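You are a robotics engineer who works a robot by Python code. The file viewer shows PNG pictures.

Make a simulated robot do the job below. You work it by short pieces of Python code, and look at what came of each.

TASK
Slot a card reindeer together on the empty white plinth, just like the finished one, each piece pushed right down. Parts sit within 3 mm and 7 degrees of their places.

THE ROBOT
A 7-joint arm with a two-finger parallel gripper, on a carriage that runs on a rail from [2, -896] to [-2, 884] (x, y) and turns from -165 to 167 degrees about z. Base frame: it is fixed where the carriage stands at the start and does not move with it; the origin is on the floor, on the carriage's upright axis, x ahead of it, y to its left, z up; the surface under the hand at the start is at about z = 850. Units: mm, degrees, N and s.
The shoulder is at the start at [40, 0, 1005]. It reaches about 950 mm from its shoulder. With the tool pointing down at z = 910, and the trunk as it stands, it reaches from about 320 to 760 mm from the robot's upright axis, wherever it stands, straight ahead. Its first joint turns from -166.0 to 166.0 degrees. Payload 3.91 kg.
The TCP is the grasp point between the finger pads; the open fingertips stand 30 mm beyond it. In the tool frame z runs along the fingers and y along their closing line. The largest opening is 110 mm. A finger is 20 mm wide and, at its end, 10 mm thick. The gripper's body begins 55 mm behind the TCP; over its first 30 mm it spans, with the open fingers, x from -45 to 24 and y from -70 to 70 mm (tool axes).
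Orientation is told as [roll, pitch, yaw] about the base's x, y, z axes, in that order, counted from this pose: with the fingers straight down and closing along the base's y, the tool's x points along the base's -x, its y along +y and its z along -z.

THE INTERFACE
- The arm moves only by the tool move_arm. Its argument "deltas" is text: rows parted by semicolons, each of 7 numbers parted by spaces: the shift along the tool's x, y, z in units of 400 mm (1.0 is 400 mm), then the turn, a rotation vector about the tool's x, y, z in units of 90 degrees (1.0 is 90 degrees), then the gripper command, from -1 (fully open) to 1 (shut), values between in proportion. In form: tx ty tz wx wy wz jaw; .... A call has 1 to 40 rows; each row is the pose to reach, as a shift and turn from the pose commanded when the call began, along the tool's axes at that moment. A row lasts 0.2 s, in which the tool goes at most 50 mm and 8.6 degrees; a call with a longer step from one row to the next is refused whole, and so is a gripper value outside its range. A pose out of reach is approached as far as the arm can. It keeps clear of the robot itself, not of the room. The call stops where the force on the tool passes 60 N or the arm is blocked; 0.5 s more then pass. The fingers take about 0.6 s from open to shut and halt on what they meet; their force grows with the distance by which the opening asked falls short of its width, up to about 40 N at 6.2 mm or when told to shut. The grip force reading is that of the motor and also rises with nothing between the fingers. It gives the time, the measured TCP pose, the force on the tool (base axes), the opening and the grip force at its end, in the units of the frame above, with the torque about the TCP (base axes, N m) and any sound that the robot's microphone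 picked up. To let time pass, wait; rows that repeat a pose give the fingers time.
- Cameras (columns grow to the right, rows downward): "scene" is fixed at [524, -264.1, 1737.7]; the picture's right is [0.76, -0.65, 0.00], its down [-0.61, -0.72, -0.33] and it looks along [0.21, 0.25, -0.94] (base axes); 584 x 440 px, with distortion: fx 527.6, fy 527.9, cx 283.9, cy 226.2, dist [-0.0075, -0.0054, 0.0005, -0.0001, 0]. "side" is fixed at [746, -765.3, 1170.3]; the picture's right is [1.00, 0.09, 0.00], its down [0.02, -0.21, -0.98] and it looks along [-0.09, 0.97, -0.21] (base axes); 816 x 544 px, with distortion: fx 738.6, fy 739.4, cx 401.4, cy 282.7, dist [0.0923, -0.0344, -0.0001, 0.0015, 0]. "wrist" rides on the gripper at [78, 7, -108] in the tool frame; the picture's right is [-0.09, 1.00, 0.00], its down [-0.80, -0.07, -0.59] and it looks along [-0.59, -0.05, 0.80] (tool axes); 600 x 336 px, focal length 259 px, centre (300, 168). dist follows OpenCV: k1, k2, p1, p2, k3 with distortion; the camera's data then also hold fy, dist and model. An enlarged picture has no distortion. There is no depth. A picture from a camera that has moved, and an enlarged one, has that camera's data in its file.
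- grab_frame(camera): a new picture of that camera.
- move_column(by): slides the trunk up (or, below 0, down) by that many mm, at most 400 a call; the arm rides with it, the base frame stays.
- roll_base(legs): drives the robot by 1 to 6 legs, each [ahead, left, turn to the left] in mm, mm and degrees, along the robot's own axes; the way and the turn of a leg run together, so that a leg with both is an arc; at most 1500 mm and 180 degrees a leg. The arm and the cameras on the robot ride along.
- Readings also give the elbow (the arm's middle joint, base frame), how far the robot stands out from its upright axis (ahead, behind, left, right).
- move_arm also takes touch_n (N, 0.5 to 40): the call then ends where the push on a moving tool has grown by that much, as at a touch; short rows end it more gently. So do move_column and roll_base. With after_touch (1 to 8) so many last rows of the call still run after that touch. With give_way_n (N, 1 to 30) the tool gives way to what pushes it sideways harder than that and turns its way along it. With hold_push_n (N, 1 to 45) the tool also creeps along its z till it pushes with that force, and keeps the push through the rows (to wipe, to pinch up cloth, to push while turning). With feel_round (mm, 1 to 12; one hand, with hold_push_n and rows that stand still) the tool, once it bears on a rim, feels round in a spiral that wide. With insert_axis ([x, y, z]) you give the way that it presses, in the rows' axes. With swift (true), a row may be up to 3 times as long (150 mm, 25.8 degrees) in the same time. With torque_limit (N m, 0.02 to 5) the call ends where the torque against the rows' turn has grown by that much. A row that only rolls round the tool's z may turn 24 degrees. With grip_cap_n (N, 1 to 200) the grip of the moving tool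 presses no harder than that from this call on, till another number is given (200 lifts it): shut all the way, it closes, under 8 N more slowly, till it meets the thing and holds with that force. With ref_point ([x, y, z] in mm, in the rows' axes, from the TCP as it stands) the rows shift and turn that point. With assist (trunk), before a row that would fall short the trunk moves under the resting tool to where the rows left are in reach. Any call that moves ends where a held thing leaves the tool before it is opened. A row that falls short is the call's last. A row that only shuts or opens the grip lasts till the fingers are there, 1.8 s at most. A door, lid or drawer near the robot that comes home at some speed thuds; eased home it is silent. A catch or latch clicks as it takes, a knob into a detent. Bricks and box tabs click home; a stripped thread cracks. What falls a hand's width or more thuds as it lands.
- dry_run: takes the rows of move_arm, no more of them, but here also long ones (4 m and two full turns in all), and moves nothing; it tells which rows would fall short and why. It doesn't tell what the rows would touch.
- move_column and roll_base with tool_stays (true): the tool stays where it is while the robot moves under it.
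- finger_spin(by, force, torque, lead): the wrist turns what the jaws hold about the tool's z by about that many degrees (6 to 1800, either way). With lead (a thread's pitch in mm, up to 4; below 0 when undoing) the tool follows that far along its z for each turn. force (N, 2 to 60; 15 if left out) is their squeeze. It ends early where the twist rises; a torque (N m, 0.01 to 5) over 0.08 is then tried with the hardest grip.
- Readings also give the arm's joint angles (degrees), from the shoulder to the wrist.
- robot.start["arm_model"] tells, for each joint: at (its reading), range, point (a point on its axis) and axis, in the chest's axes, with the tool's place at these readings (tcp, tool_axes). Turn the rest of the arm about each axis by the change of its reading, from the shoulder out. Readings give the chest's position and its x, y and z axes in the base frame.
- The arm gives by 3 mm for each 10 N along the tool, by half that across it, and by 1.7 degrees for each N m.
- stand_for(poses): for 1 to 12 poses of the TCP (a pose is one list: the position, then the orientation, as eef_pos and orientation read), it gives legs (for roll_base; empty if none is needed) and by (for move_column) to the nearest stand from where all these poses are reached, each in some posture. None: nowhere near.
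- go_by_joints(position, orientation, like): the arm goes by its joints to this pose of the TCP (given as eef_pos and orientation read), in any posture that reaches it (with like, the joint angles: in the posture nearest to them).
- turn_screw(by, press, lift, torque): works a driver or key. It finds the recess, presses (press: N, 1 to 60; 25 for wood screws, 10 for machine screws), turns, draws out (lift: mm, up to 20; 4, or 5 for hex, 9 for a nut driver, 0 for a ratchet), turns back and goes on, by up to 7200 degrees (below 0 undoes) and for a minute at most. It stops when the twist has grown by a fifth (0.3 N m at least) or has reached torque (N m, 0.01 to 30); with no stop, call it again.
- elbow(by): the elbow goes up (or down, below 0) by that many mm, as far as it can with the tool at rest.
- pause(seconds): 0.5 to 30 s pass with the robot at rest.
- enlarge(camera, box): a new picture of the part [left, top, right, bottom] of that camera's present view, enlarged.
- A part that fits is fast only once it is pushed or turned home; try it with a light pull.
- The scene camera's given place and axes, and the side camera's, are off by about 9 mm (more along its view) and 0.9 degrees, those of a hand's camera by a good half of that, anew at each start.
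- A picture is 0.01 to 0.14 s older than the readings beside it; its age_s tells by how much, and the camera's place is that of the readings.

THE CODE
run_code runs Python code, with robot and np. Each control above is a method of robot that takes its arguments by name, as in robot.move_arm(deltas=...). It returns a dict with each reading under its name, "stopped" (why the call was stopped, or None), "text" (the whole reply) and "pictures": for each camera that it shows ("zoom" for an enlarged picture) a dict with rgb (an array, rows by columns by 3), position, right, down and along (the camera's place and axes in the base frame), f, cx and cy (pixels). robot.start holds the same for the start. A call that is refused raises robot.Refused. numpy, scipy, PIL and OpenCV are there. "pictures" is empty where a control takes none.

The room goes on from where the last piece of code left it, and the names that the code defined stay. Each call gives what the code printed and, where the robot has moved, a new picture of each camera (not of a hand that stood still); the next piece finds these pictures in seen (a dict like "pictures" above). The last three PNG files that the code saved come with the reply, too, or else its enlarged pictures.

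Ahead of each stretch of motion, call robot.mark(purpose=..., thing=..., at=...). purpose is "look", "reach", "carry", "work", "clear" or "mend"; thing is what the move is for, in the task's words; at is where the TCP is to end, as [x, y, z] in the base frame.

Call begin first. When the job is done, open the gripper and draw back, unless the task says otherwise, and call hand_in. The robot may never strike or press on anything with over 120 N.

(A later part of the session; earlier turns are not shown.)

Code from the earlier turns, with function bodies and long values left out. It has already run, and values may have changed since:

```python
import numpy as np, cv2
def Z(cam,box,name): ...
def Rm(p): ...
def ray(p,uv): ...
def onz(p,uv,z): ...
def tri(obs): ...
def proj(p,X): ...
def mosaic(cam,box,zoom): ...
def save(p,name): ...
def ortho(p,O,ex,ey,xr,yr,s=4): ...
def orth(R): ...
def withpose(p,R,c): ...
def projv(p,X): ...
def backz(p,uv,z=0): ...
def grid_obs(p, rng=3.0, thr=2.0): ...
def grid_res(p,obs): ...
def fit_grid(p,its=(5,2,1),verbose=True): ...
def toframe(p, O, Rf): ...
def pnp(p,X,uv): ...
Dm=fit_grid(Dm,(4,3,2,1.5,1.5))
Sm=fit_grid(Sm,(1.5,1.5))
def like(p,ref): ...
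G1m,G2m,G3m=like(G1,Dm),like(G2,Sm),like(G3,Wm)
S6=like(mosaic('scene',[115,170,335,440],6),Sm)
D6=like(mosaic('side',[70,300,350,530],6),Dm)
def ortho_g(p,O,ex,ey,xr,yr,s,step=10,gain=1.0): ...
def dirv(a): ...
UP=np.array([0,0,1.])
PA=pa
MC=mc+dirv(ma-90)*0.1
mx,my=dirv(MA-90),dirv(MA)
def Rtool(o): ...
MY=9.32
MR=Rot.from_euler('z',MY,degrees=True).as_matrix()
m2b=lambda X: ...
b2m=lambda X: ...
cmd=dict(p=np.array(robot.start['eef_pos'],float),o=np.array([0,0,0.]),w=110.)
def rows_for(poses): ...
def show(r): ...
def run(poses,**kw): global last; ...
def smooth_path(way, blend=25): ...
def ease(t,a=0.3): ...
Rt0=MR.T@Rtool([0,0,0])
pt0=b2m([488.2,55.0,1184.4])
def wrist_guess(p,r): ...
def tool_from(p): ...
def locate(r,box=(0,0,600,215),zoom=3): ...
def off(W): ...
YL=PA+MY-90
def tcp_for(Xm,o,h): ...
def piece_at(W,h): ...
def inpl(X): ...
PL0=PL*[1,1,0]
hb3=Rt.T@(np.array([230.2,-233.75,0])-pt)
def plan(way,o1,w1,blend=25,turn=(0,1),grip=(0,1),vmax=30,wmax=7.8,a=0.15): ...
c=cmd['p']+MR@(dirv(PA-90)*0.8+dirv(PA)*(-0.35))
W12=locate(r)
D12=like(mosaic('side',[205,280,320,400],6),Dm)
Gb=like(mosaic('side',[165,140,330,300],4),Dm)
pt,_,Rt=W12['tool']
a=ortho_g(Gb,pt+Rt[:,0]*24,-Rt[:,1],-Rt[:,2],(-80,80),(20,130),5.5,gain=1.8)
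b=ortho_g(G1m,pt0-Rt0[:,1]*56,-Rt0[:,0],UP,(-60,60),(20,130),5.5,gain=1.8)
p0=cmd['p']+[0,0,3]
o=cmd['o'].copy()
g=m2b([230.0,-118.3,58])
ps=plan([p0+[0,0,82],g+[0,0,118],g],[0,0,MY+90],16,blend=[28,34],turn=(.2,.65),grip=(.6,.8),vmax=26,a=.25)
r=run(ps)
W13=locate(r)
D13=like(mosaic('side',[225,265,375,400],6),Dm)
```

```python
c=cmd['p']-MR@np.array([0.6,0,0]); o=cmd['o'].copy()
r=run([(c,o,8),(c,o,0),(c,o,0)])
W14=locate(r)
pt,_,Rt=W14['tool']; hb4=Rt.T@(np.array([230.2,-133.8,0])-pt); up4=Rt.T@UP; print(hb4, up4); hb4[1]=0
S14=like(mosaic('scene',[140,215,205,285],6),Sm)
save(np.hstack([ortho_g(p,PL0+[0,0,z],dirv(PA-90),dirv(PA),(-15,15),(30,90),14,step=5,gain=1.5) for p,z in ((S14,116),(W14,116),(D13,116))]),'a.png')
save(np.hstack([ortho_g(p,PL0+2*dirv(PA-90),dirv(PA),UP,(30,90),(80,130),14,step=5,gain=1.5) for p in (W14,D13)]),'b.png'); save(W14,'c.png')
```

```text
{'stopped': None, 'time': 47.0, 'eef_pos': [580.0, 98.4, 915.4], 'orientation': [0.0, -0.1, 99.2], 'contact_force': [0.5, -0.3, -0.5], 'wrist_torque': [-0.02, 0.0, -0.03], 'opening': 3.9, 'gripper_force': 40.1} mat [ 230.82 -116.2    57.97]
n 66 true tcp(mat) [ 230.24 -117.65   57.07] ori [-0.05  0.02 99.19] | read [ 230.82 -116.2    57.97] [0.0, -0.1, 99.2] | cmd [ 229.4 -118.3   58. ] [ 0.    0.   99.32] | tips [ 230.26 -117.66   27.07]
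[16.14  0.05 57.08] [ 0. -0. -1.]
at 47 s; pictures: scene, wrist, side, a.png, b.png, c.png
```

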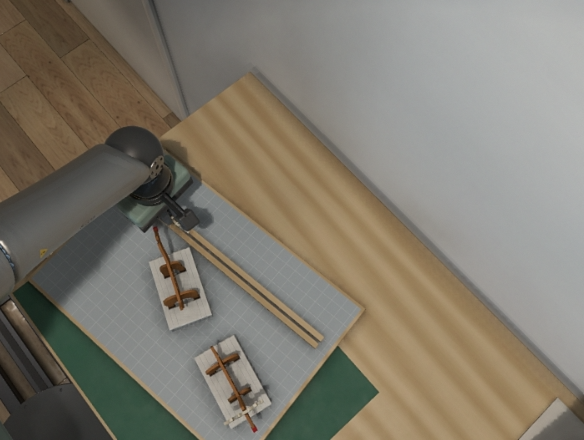

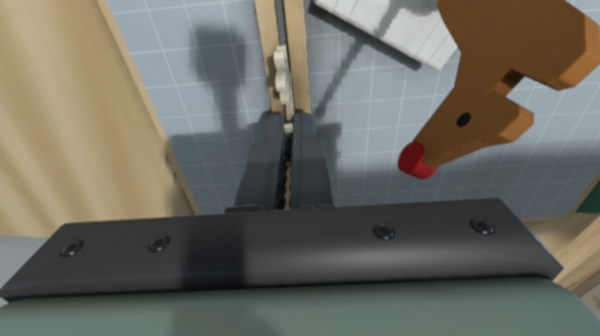

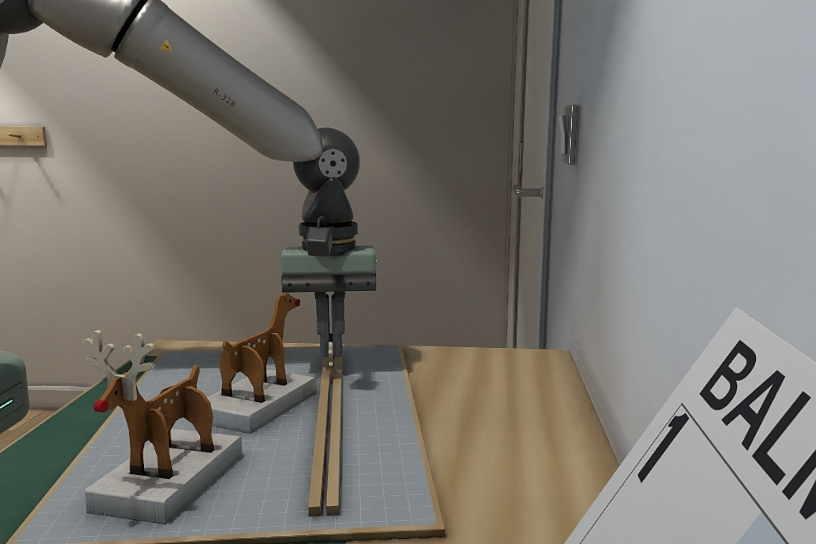

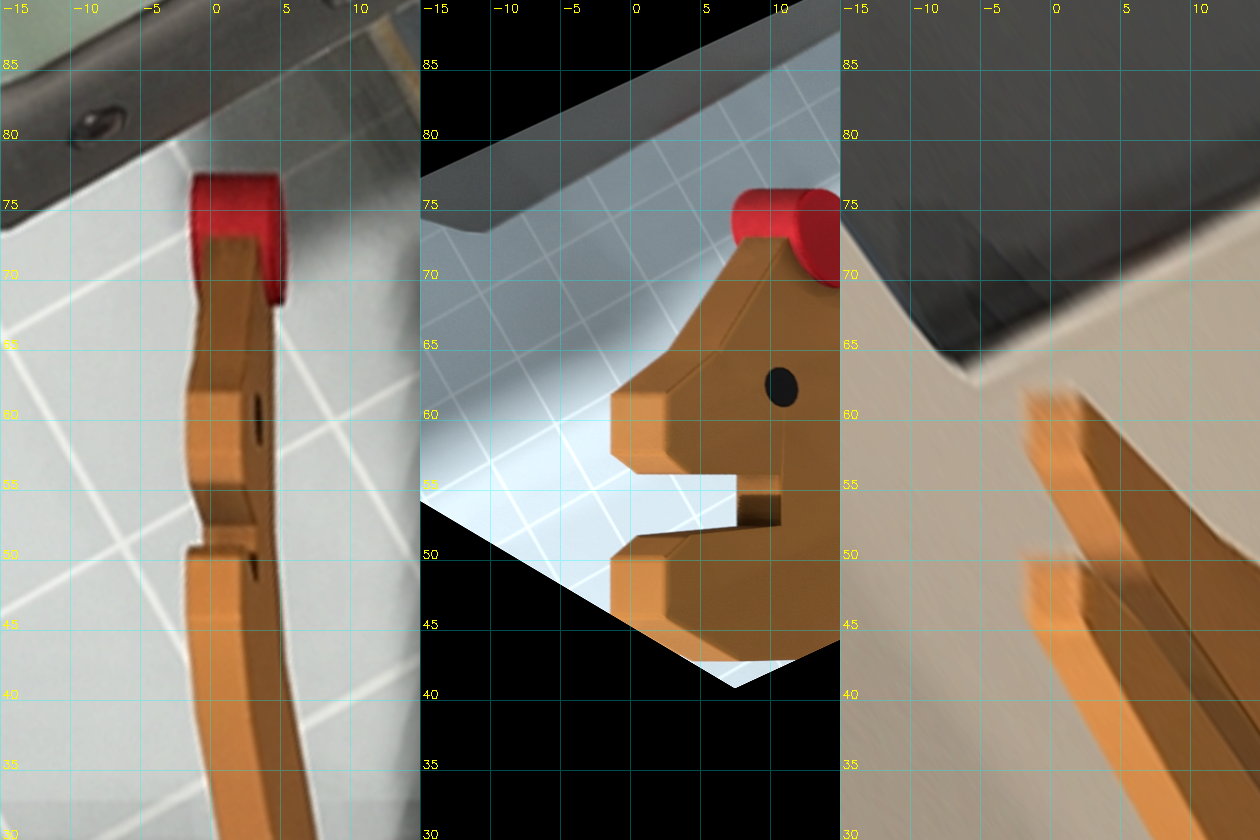

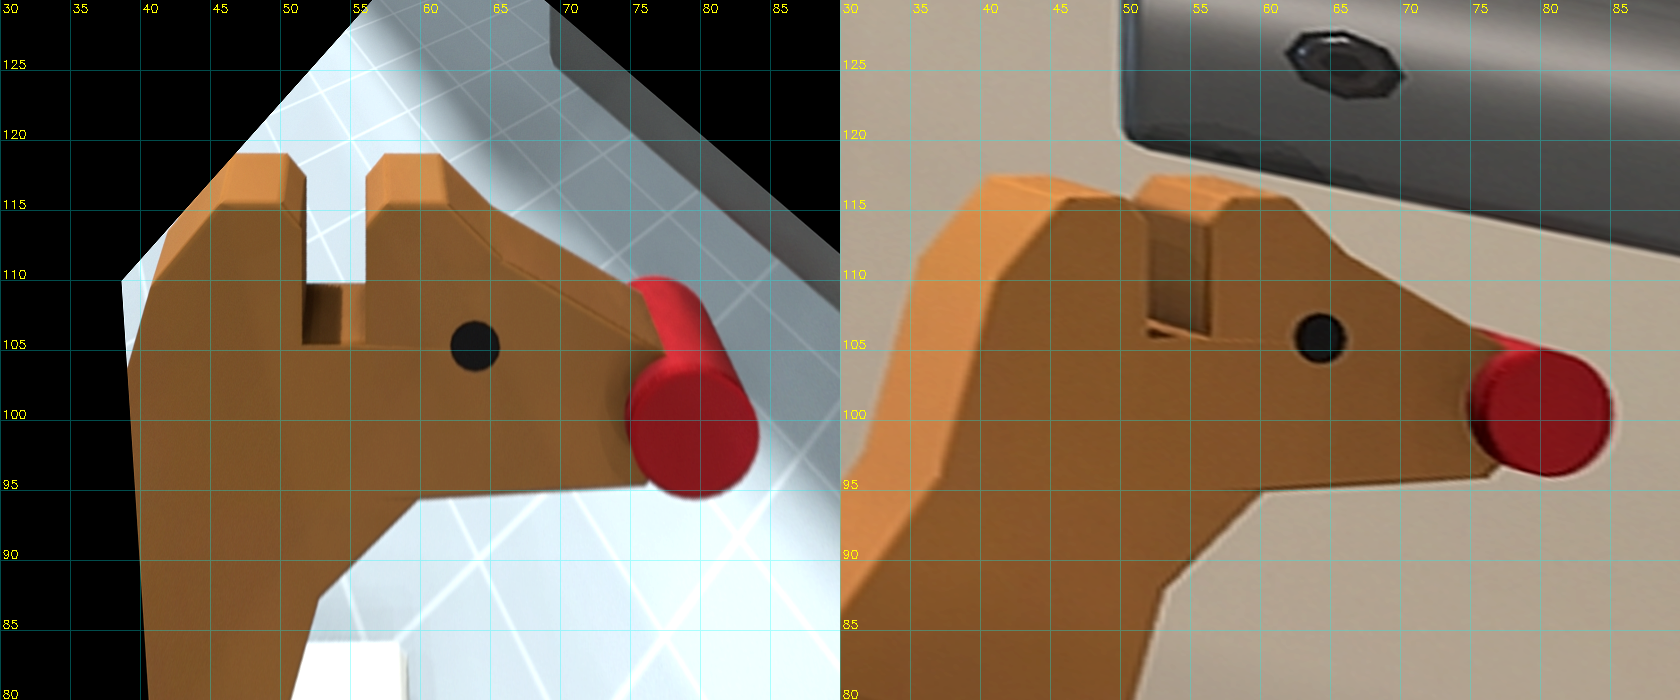

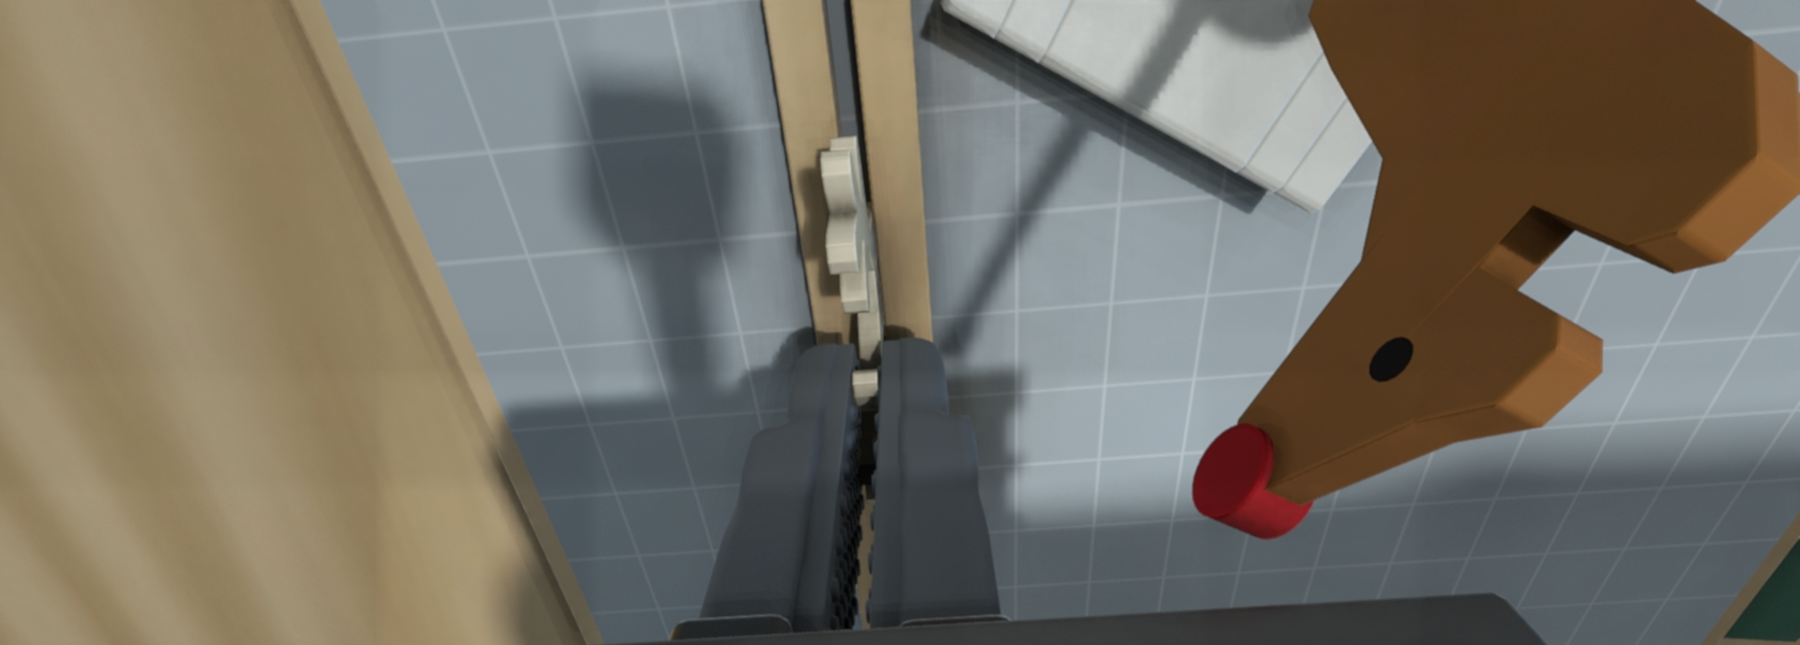

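```python
AC=PL0+dirv(PA-90)*0.2+dirv(PA)*53.9
o=np.array([0,0,YL+180])
hov=tcp_for(AC+[0,0,120.5],o,hb4)
p0=cmd['p']
ps=plan([p0+[0,0,143],hov+[0,0,24],hov],o,0,blend=[28,19],turn=(.15,.8),vmax=22,wmax=7,a=.2)
print(len(ps))
for p_,o_,w_ in ps: print(inpl(b2m(p_+Rtool(o_)@hb4)),o_)
t=robot.dry_run(deltas=rows_for(ps))['text']; print(t); assert 'every row is in reach' in t
robot.mark(purpose='carry',thing='antlers, to the slot in the head',at=[float(v) for v in hov-[0,0,23.5]])
r=run(ps+[ps[-1]]); print(r['text'])
W15=locate(r); print(inpl(piece_at(W15,hb4)))
D15=like(mosaic('side',[240,230,335,330],6),Dm)
save(W15,'a.png'); save(ortho_g(D15,AC-2*dirv(PA),dirv(PA-90),UP,(-35,35),(95,180),11,step=5,gain=1.4),'b.png'); save(D15,'c.png')
```

```text
19
[ 29.   106.62   3.73] [ 0.    0.   99.32]
[ 29.   106.62  12.16] [ 0.    0.   99.32]
[ 29.   106.62  26.21] [ 0.    0.   99.32]
[ 29.23 106.75  45.21] [  0.     0.   100.28]
[ 30.35 107.48  60.27] [  0.     0.   105.02]
[ 31.62 108.48  71.69] [  0.     0.   110.76]
[ 32.78 109.61  82.93] [  0.     0.   116.53]
[ 33.83 110.86  94.18] [  0.     0.   122.31]
[ 34.75 112.2  105.42] [  0.     0.   128.08]
[ 35.52 113.62 116.67] [  0.     0.   133.86]
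[ 35.38 113.71 127.75] [  0.     0.   139.63]
[ 33.09 110.27 137.3 ] [  0.     0.   145.41]
[ 28.69 103.35 142.7 ] [  0.     0.   151.18]
[ 22.77  93.9  144.15] [  0.     0.   156.63]
[ 13.79  78.45 144.29] [  0.     0.   159.57]
[  4.44  61.57 142.47] [  0.     0.   159.57]
[  0.5   54.44 131.69] [  0.     0.   159.57]
[  0.2   53.9  123.31] [  0.     0.   159.57]
[  0.2  53.9 120.5] [  0.     0.   159.57]
every row is in reach
{'stopped': None, 'time': 51.2, 'eef_pos': [521.5, 46.8, 1035.5], 'orientation': [0.0, -0.1, 159.5], 'contact_force': [-0.6, 0.2, -0.9], 'wrist_torque': [-0.01, 0.0, 0.03], 'opening': 3.9, 'gripper_force': 40.2} mat [ 164.73 -157.64  178.07]
time: 51.2
eef_pos: [521.5, 46.8, 1035.5]
orientation: [0.0, -0.1, 159.5]
contact_force: [-0.6, 0.2, -0.9]
wrist_torque: [-0.01, 0.0, 0.03]
opening: 3.9
gripper_force: 40.2
joint angles: [25.8, 19.7, 39.1, 99.0, -13.4, 66.1, -142.4]
elbow: [193.9, -44.7, 1352.5]
joints allow a turn about the tool's z of: [330.0, -70.0]
trunk travel left (down, up): [-450.0, 140.0]
robot x, y, heading: [-1.3, -0.9, -0.0]
stands out: [619.0, 209.0, 1095.0, 1106.0]
chest position: [-0.2, -0.3, 1004.9]
chest axes: [[1.0, 0.0, -0.0001], [0.0, 1.0, 0.0], [0.0001, 0.0, 1.0]]
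n 163 true tcp(mat) [ 164.05 -158.19  177.85] ori [  0.    -0.08 159.56] | read [ 164.73 -157.64  178.07] [0.0, -0.1, 159.5] | cmd [ 164.23 -157.9   177.58] [  0.     0.   159.57] | tips [ 164.01 -158.17  147.85]
[  0.1   53.56 120.75]
at 51 s; pictures: scene, wrist, side, a.png, b.png, c.png
```

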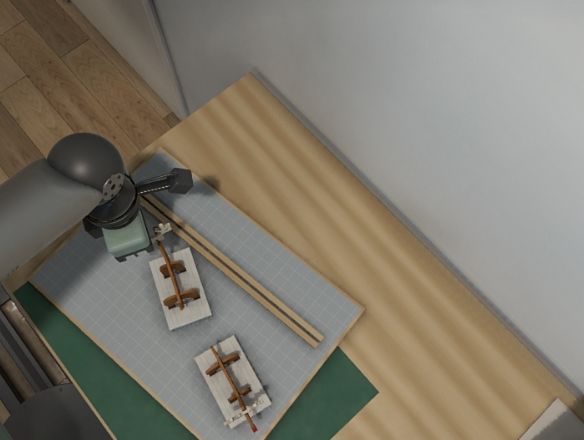

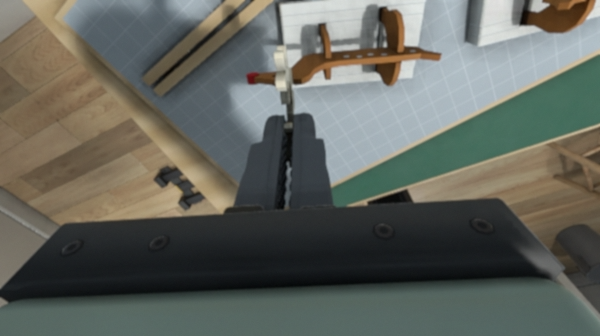

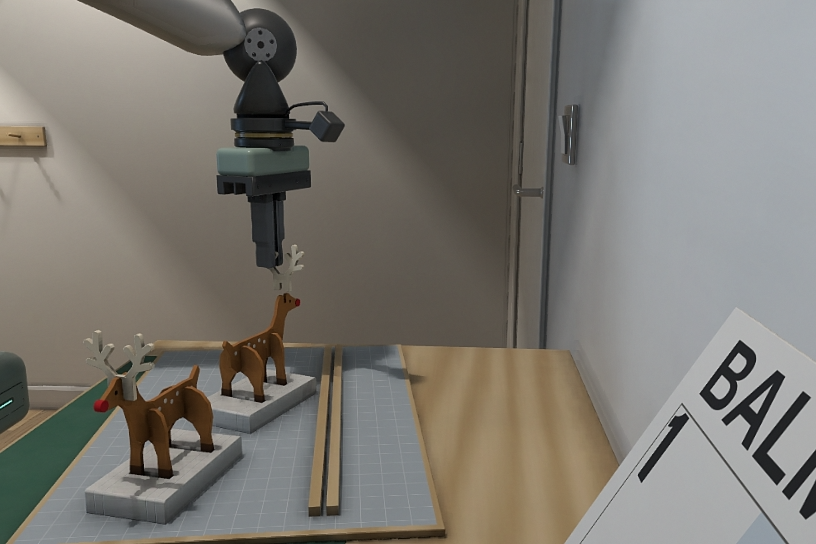

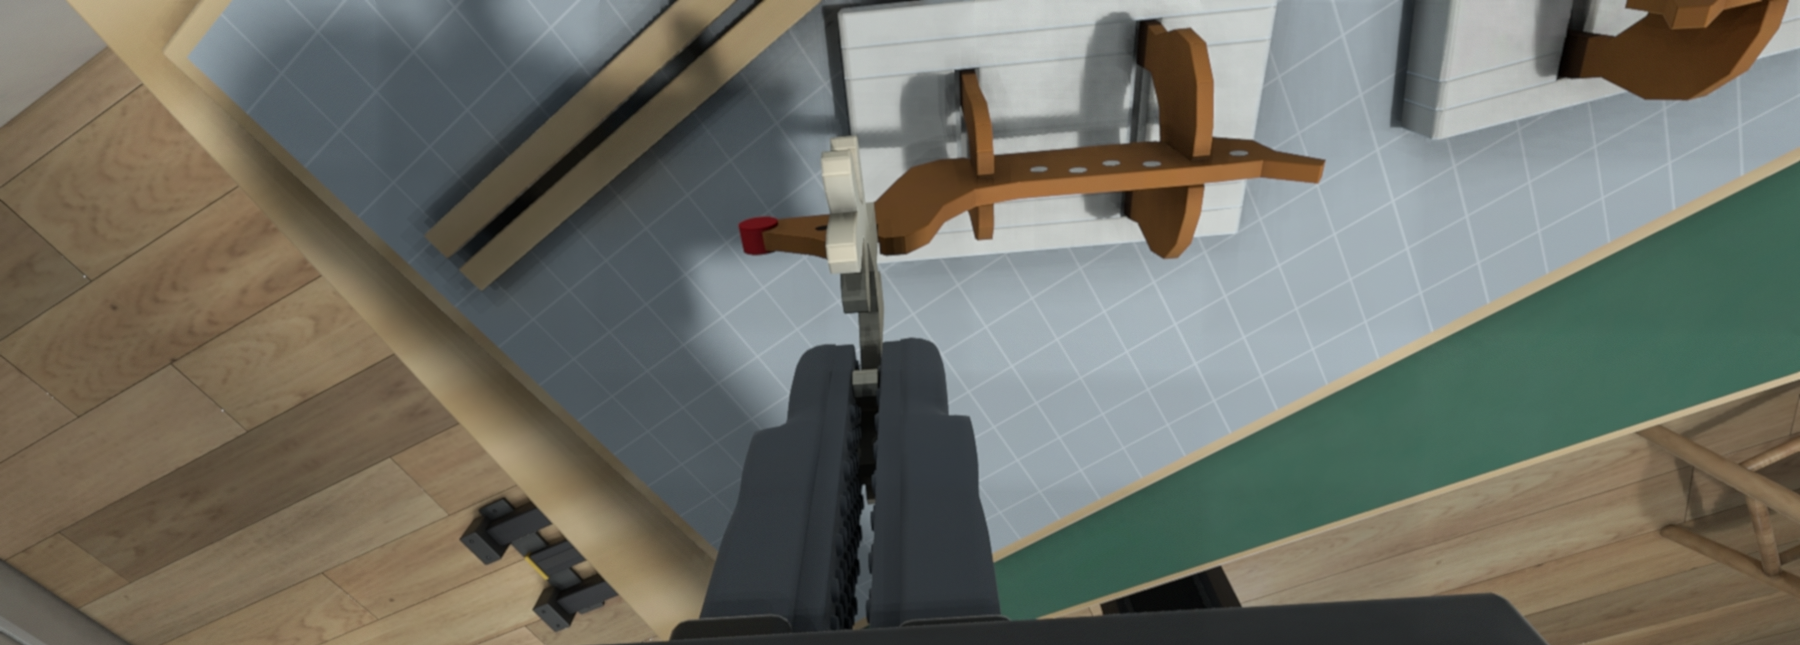

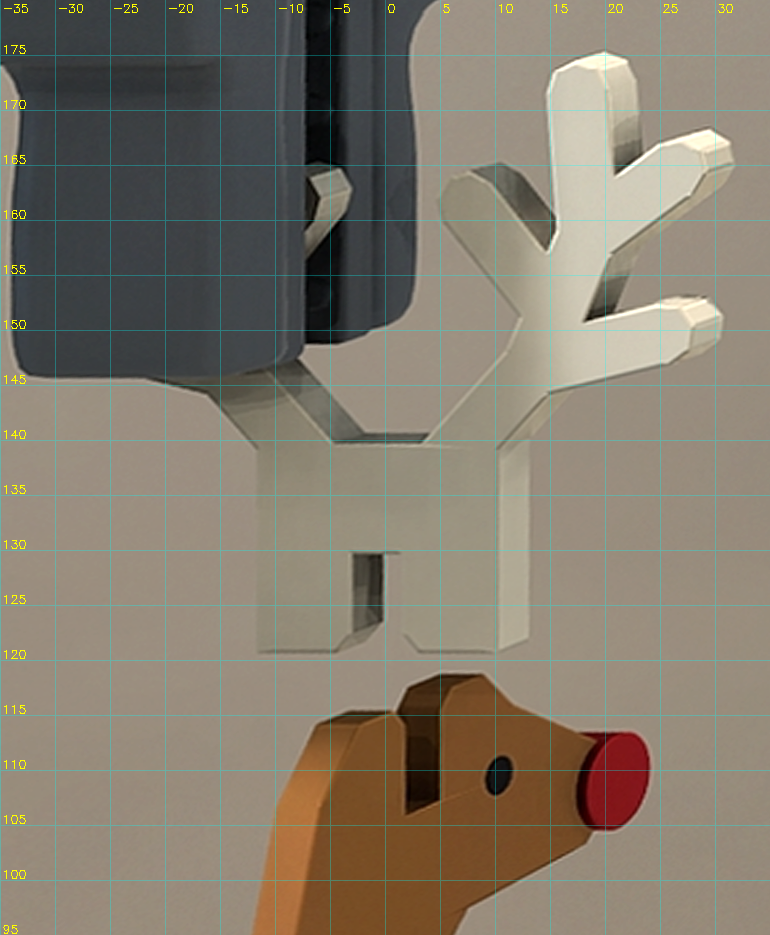

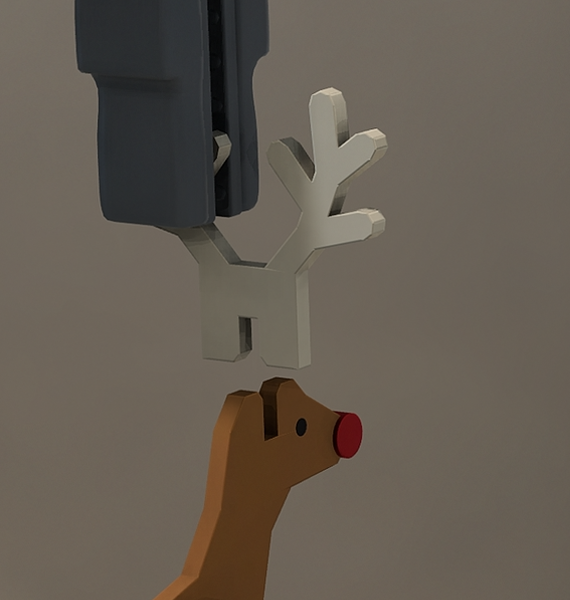

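```python
c=cmd['p']+MR@(dirv(PA-90)*0.35+dirv(PA)*0.3); o=cmd['o'].copy()
robot.mark(purpose='work',thing='antlers, pushed down into the slot in the head',at=[float(v) for v in c-[0,0,23.8]])
ps=[(c-[0,0,d],o,0) for d in (1.5,4,7,10,13,16,19,21.5,23.5,24.8,24.8,24.8)]
r=run(ps,touch_n=7)
W16=locate(r); print(inpl(piece_at(W16,hb4)))
D16=like(mosaic('side',[210,245,320,400],6),Dm)
save(ortho_g(D16,AC-2*dirv(PA),dirv(PA-90),UP,(-35,35),(75,160),11,step=5,gain=1.4),'a.png'); save(ortho_g(D16,PL0+2*dirv(PA-90),dirv(PA),UP,(-65,95),(20,130),10,step=5,gain=1.5),'b.png'); save(D16,'c.png')
```

```text
{'stopped': None, 'time': 53.8, 'eef_pos': [522.7, 45.5, 1010.9], 'orientation': [0.0, -0.1, 159.5], 'contact_force': [0.3, -0.2, 0.5], 'wrist_torque': [-0.01, -0.03, -0.02], 'opening': 3.9, 'gripper_force': 39.7} mat [ 165.71 -159.12  153.47]
n 155 true tcp(mat) [ 165.04 -158.26  153.66] ori [  0.01  -0.09 159.56] | read [ 165.71 -159.12  153.47] [0.0, -0.1, 159.5] | cmd [ 164.68 -157.82  152.78] [  0.     0.   159.57] | tips [ 165.   -158.24  123.66]
[ 1.   53.99 96.55]
at 54 s; pictures: scene, wrist, side, a.png, b.png, c.png
```

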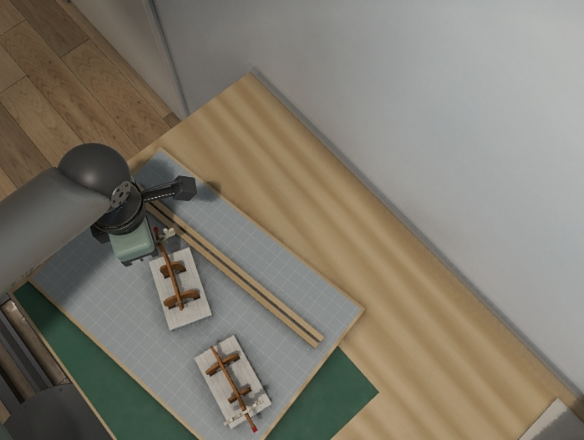

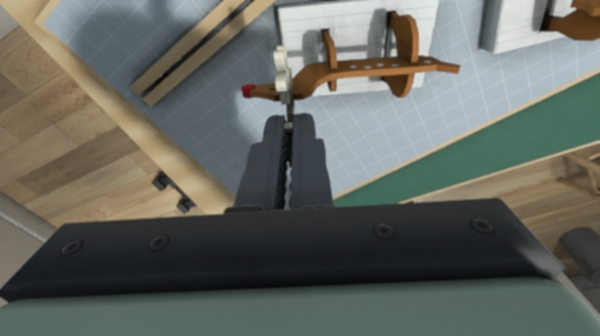

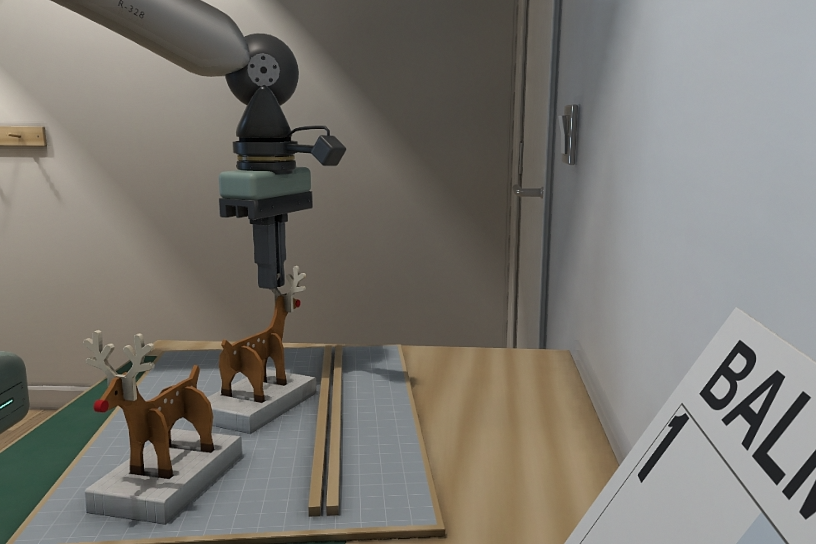

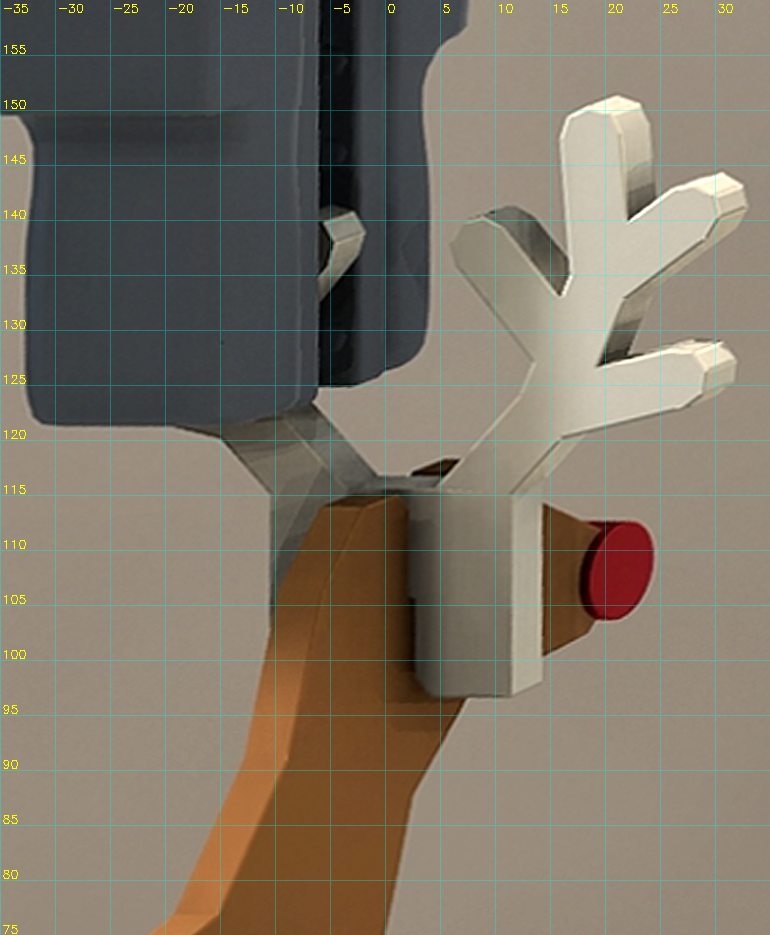

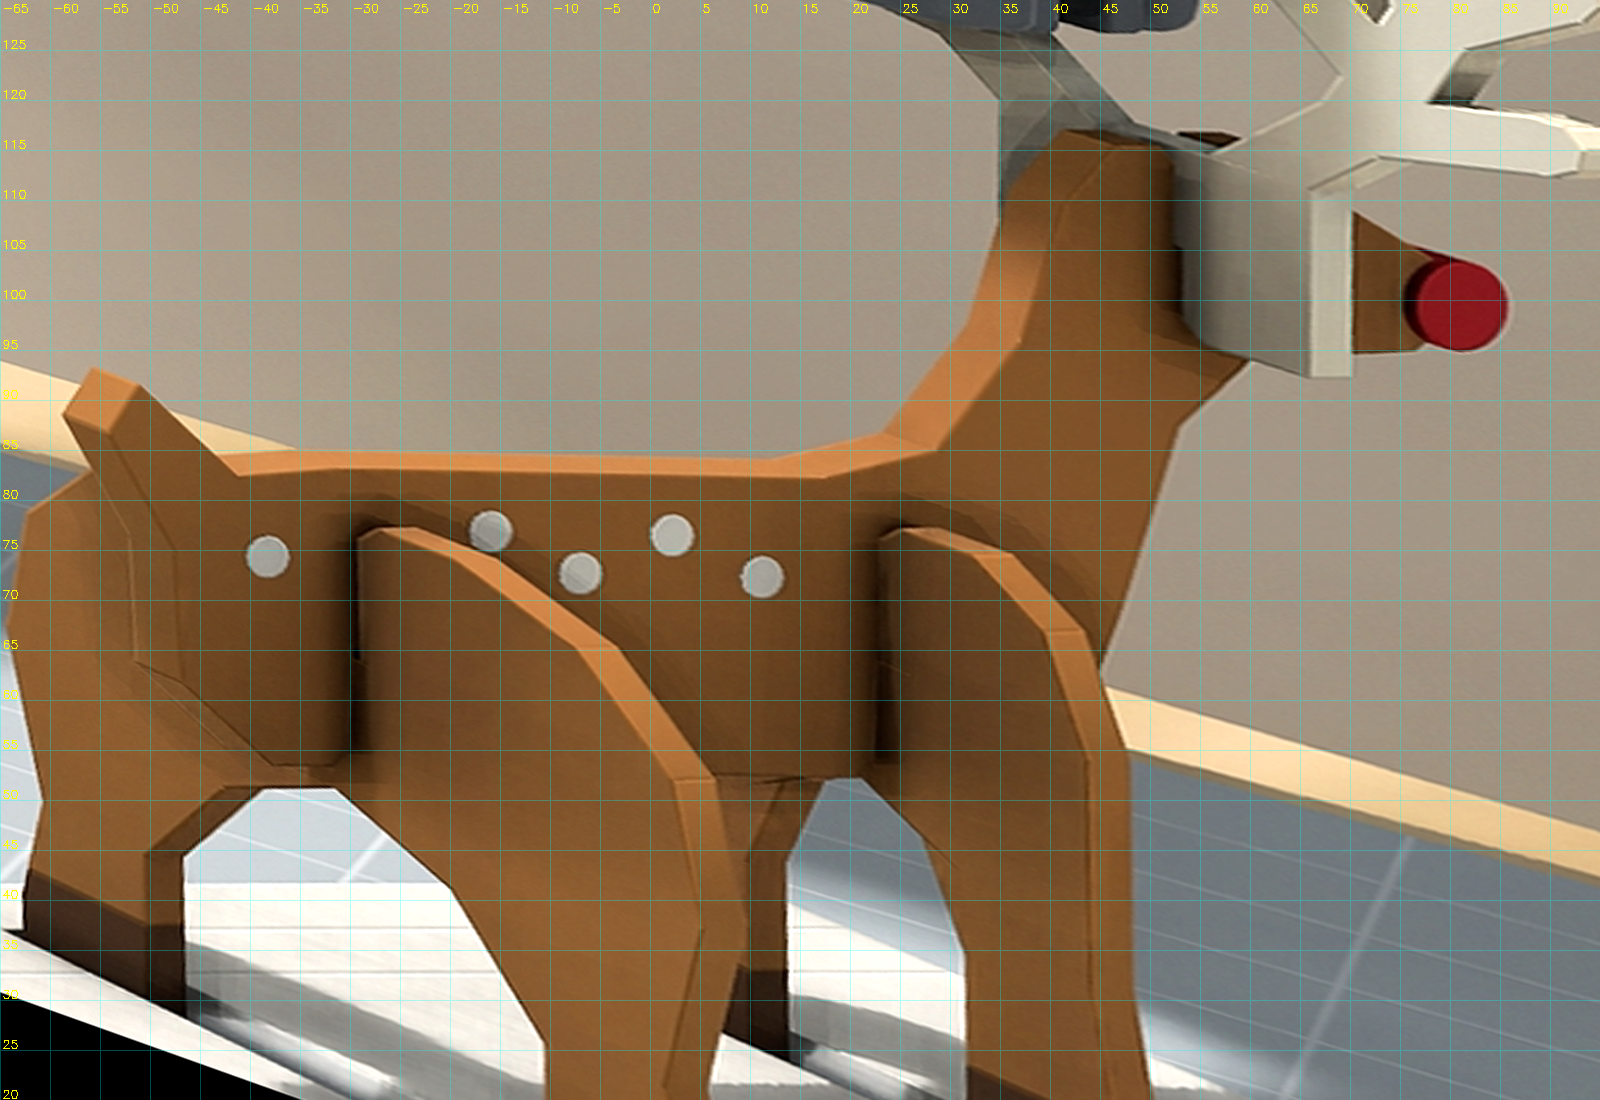

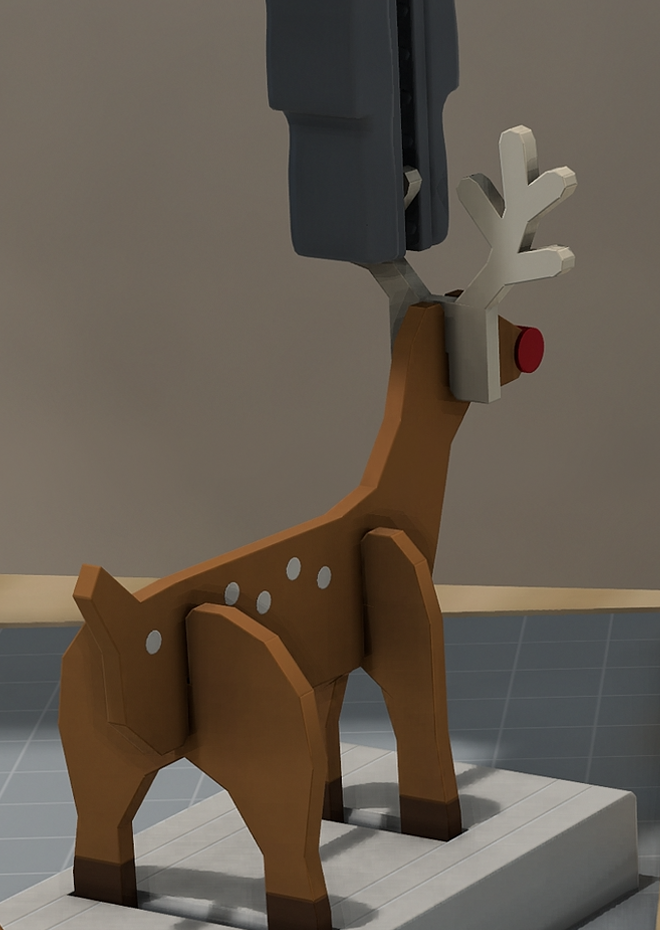

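```python
p0=cmd['p']+[0,0,0.8]; o=cmd['o'].copy()
end=p0+[-25,10,125]
robot.mark(purpose='clear',thing='antlers',at=[float(v) for v in end])
ps=[(p0,o,9),(p0,o,24)]
c0=dict(cmd); cmd.update(p=p0,w=24.)
ps+=plan([p0+[0,0,75],end],o,110,blend=30,grip=(.3,.95),vmax=26,a=.3); cmd.update(c0)
r=run(ps+[ps[-1]])
D17=like(mosaic('side',[205,245,325,435],6),Dm)
save(np.hstack([ortho_g(D17,AC-2*dirv(PA),dirv(PA-90),UP,(-35,35),(75,160),11,step=5,gain=1.4),ortho_g(D6,MC+my*56,-mx,UP,(-35,35),(75,160),11,step=5,gain=1.3)]),'a.png'); save(ortho_g(D17,PL0+2*dirv(PA-90),dirv(PA),UP,(-65,95),(20,130),10,step=5,gain=1.5),'b.png'); save(D17,'c.png')
```

```text
{'stopped': None, 'time': 56.6, 'eef_pos': [497.8, 55.5, 1137.0], 'orientation': [-0.1, 0.1, 159.6], 'contact_force': [0.2, 0.3, 0.2], 'wrist_torque': [0.01, 0.02, 0.01], 'opening': 110.1, 'gripper_force': 0.0} mat [ 142.75 -145.22  279.57]
at 57 s; pictures: scene, wrist, side, a.png, b.png, c.png
```

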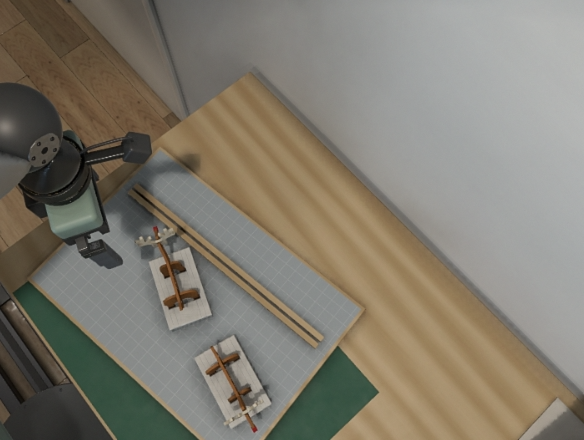

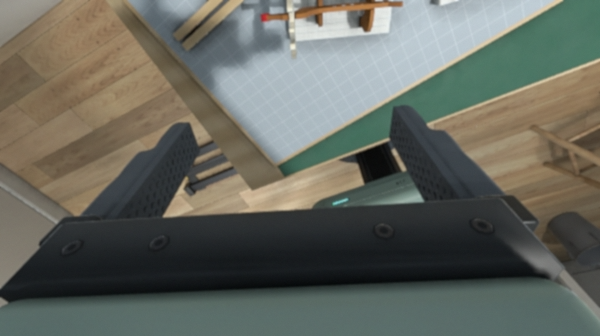

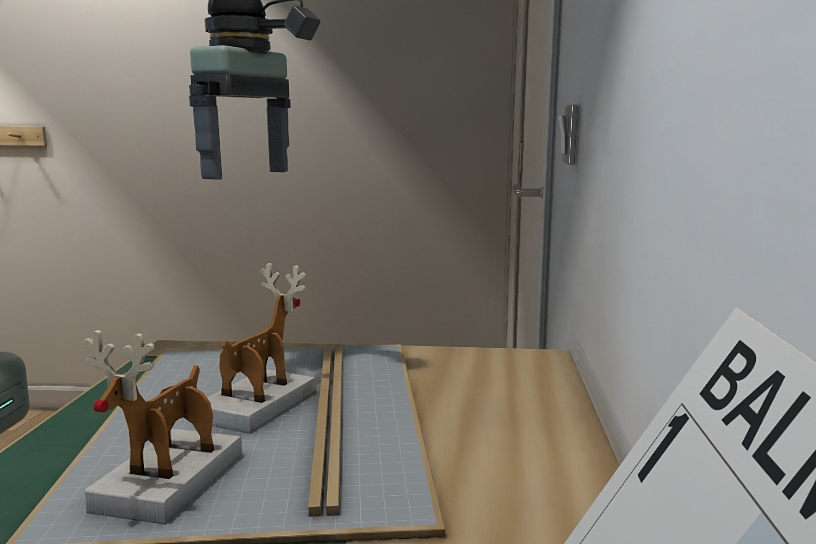

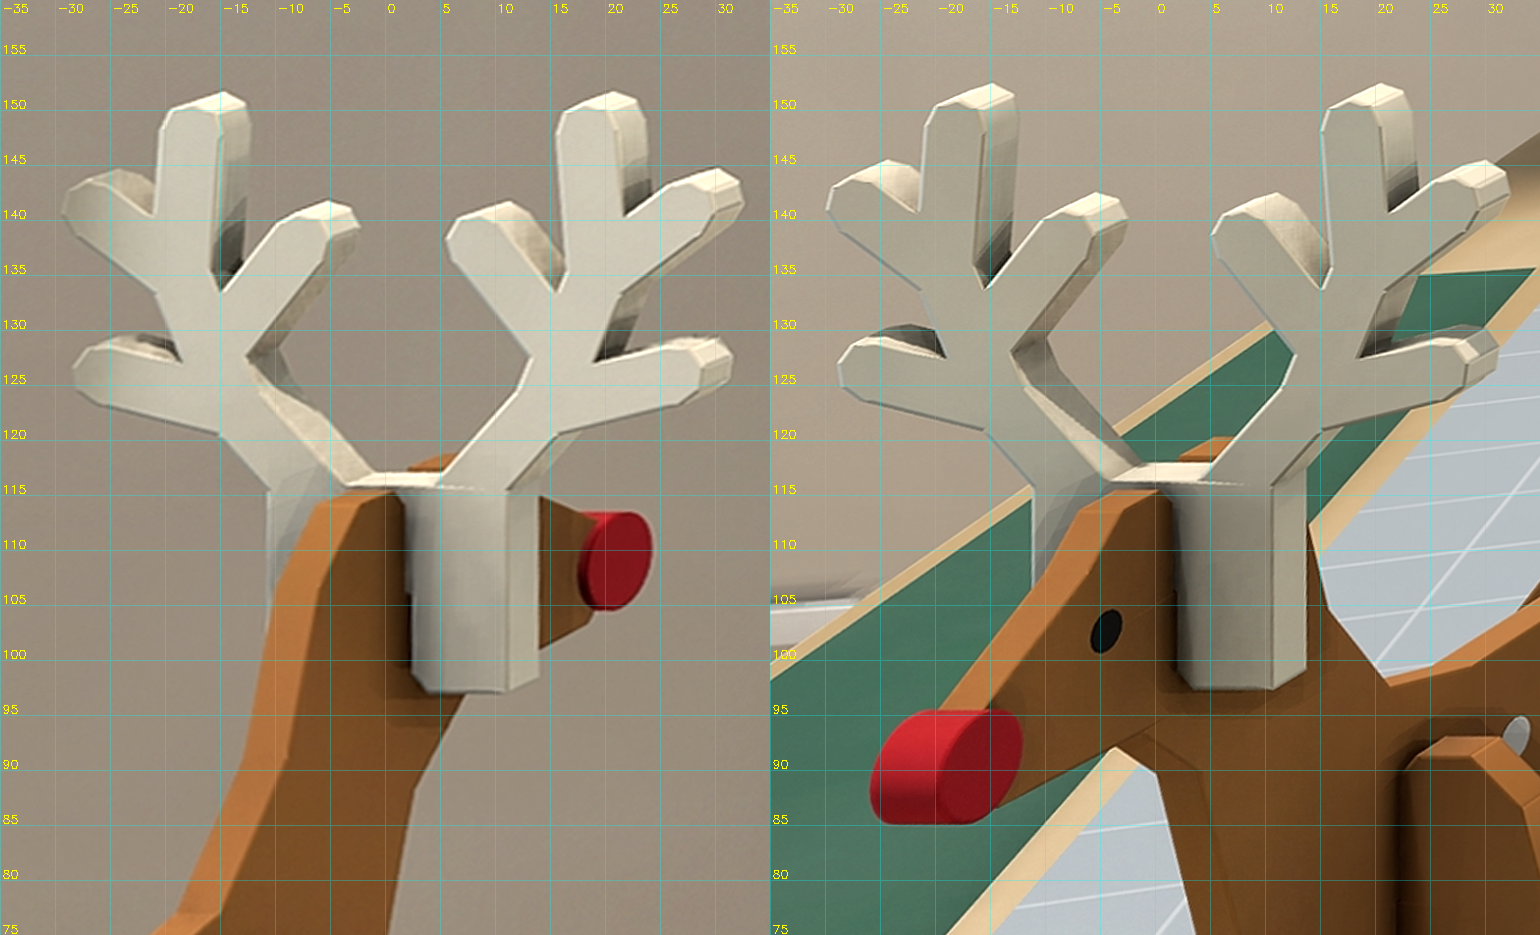

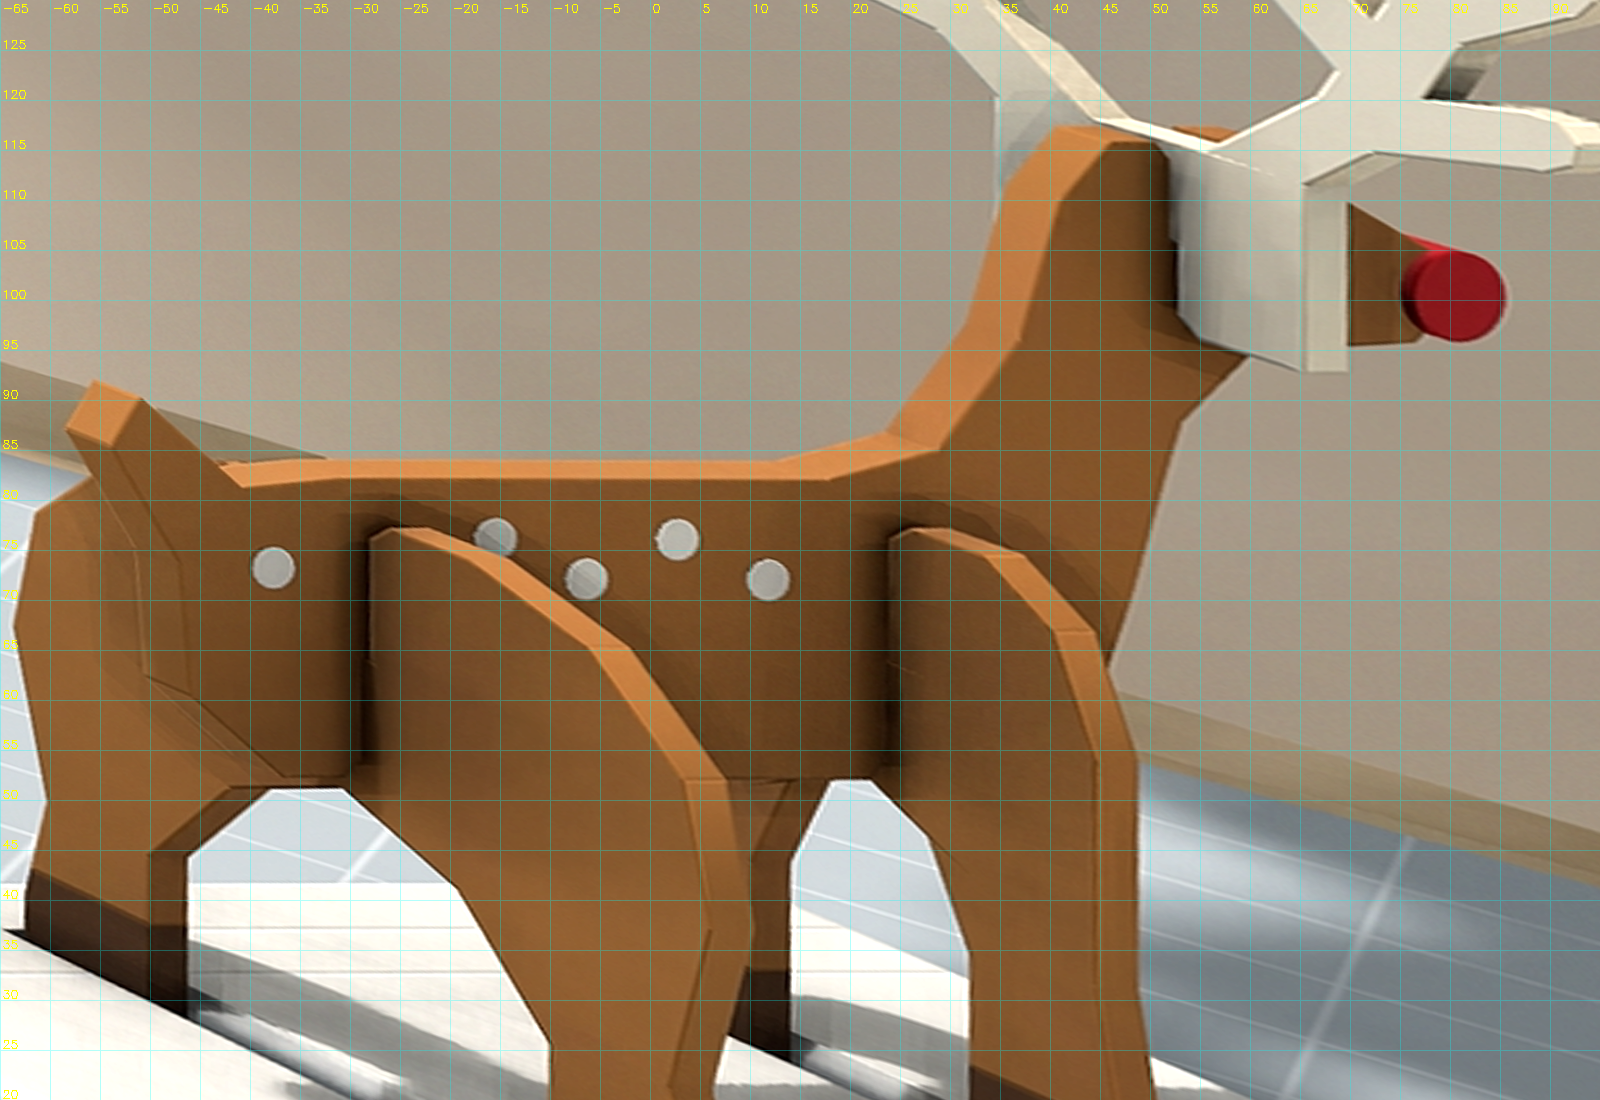

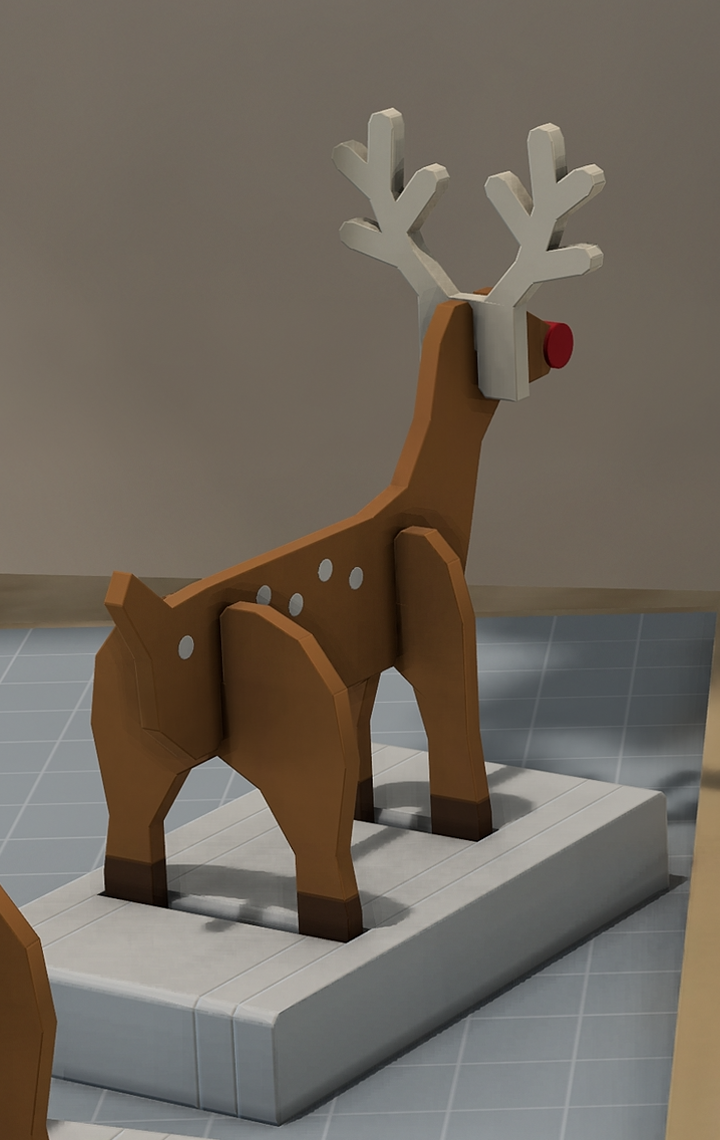

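```python
S18=like(mosaic('scene',[115,170,335,440],4),Sm)
save(np.hstack([ortho_g(S18,PL0+[0,0,z],dirv(PA-90),dirv(PA),(-45,45),(-70,95),6,gain=1.2) for z in (20,80,140)]),'a.png')
save(np.hstack([ortho(p,[0,0,10],[1,0,0],[0,1,0],(20,260),(-470,-10),2) for p in (S6,S18)]),'b.png')
```

```text
at 57 s; pictures: a.png, b.png
```

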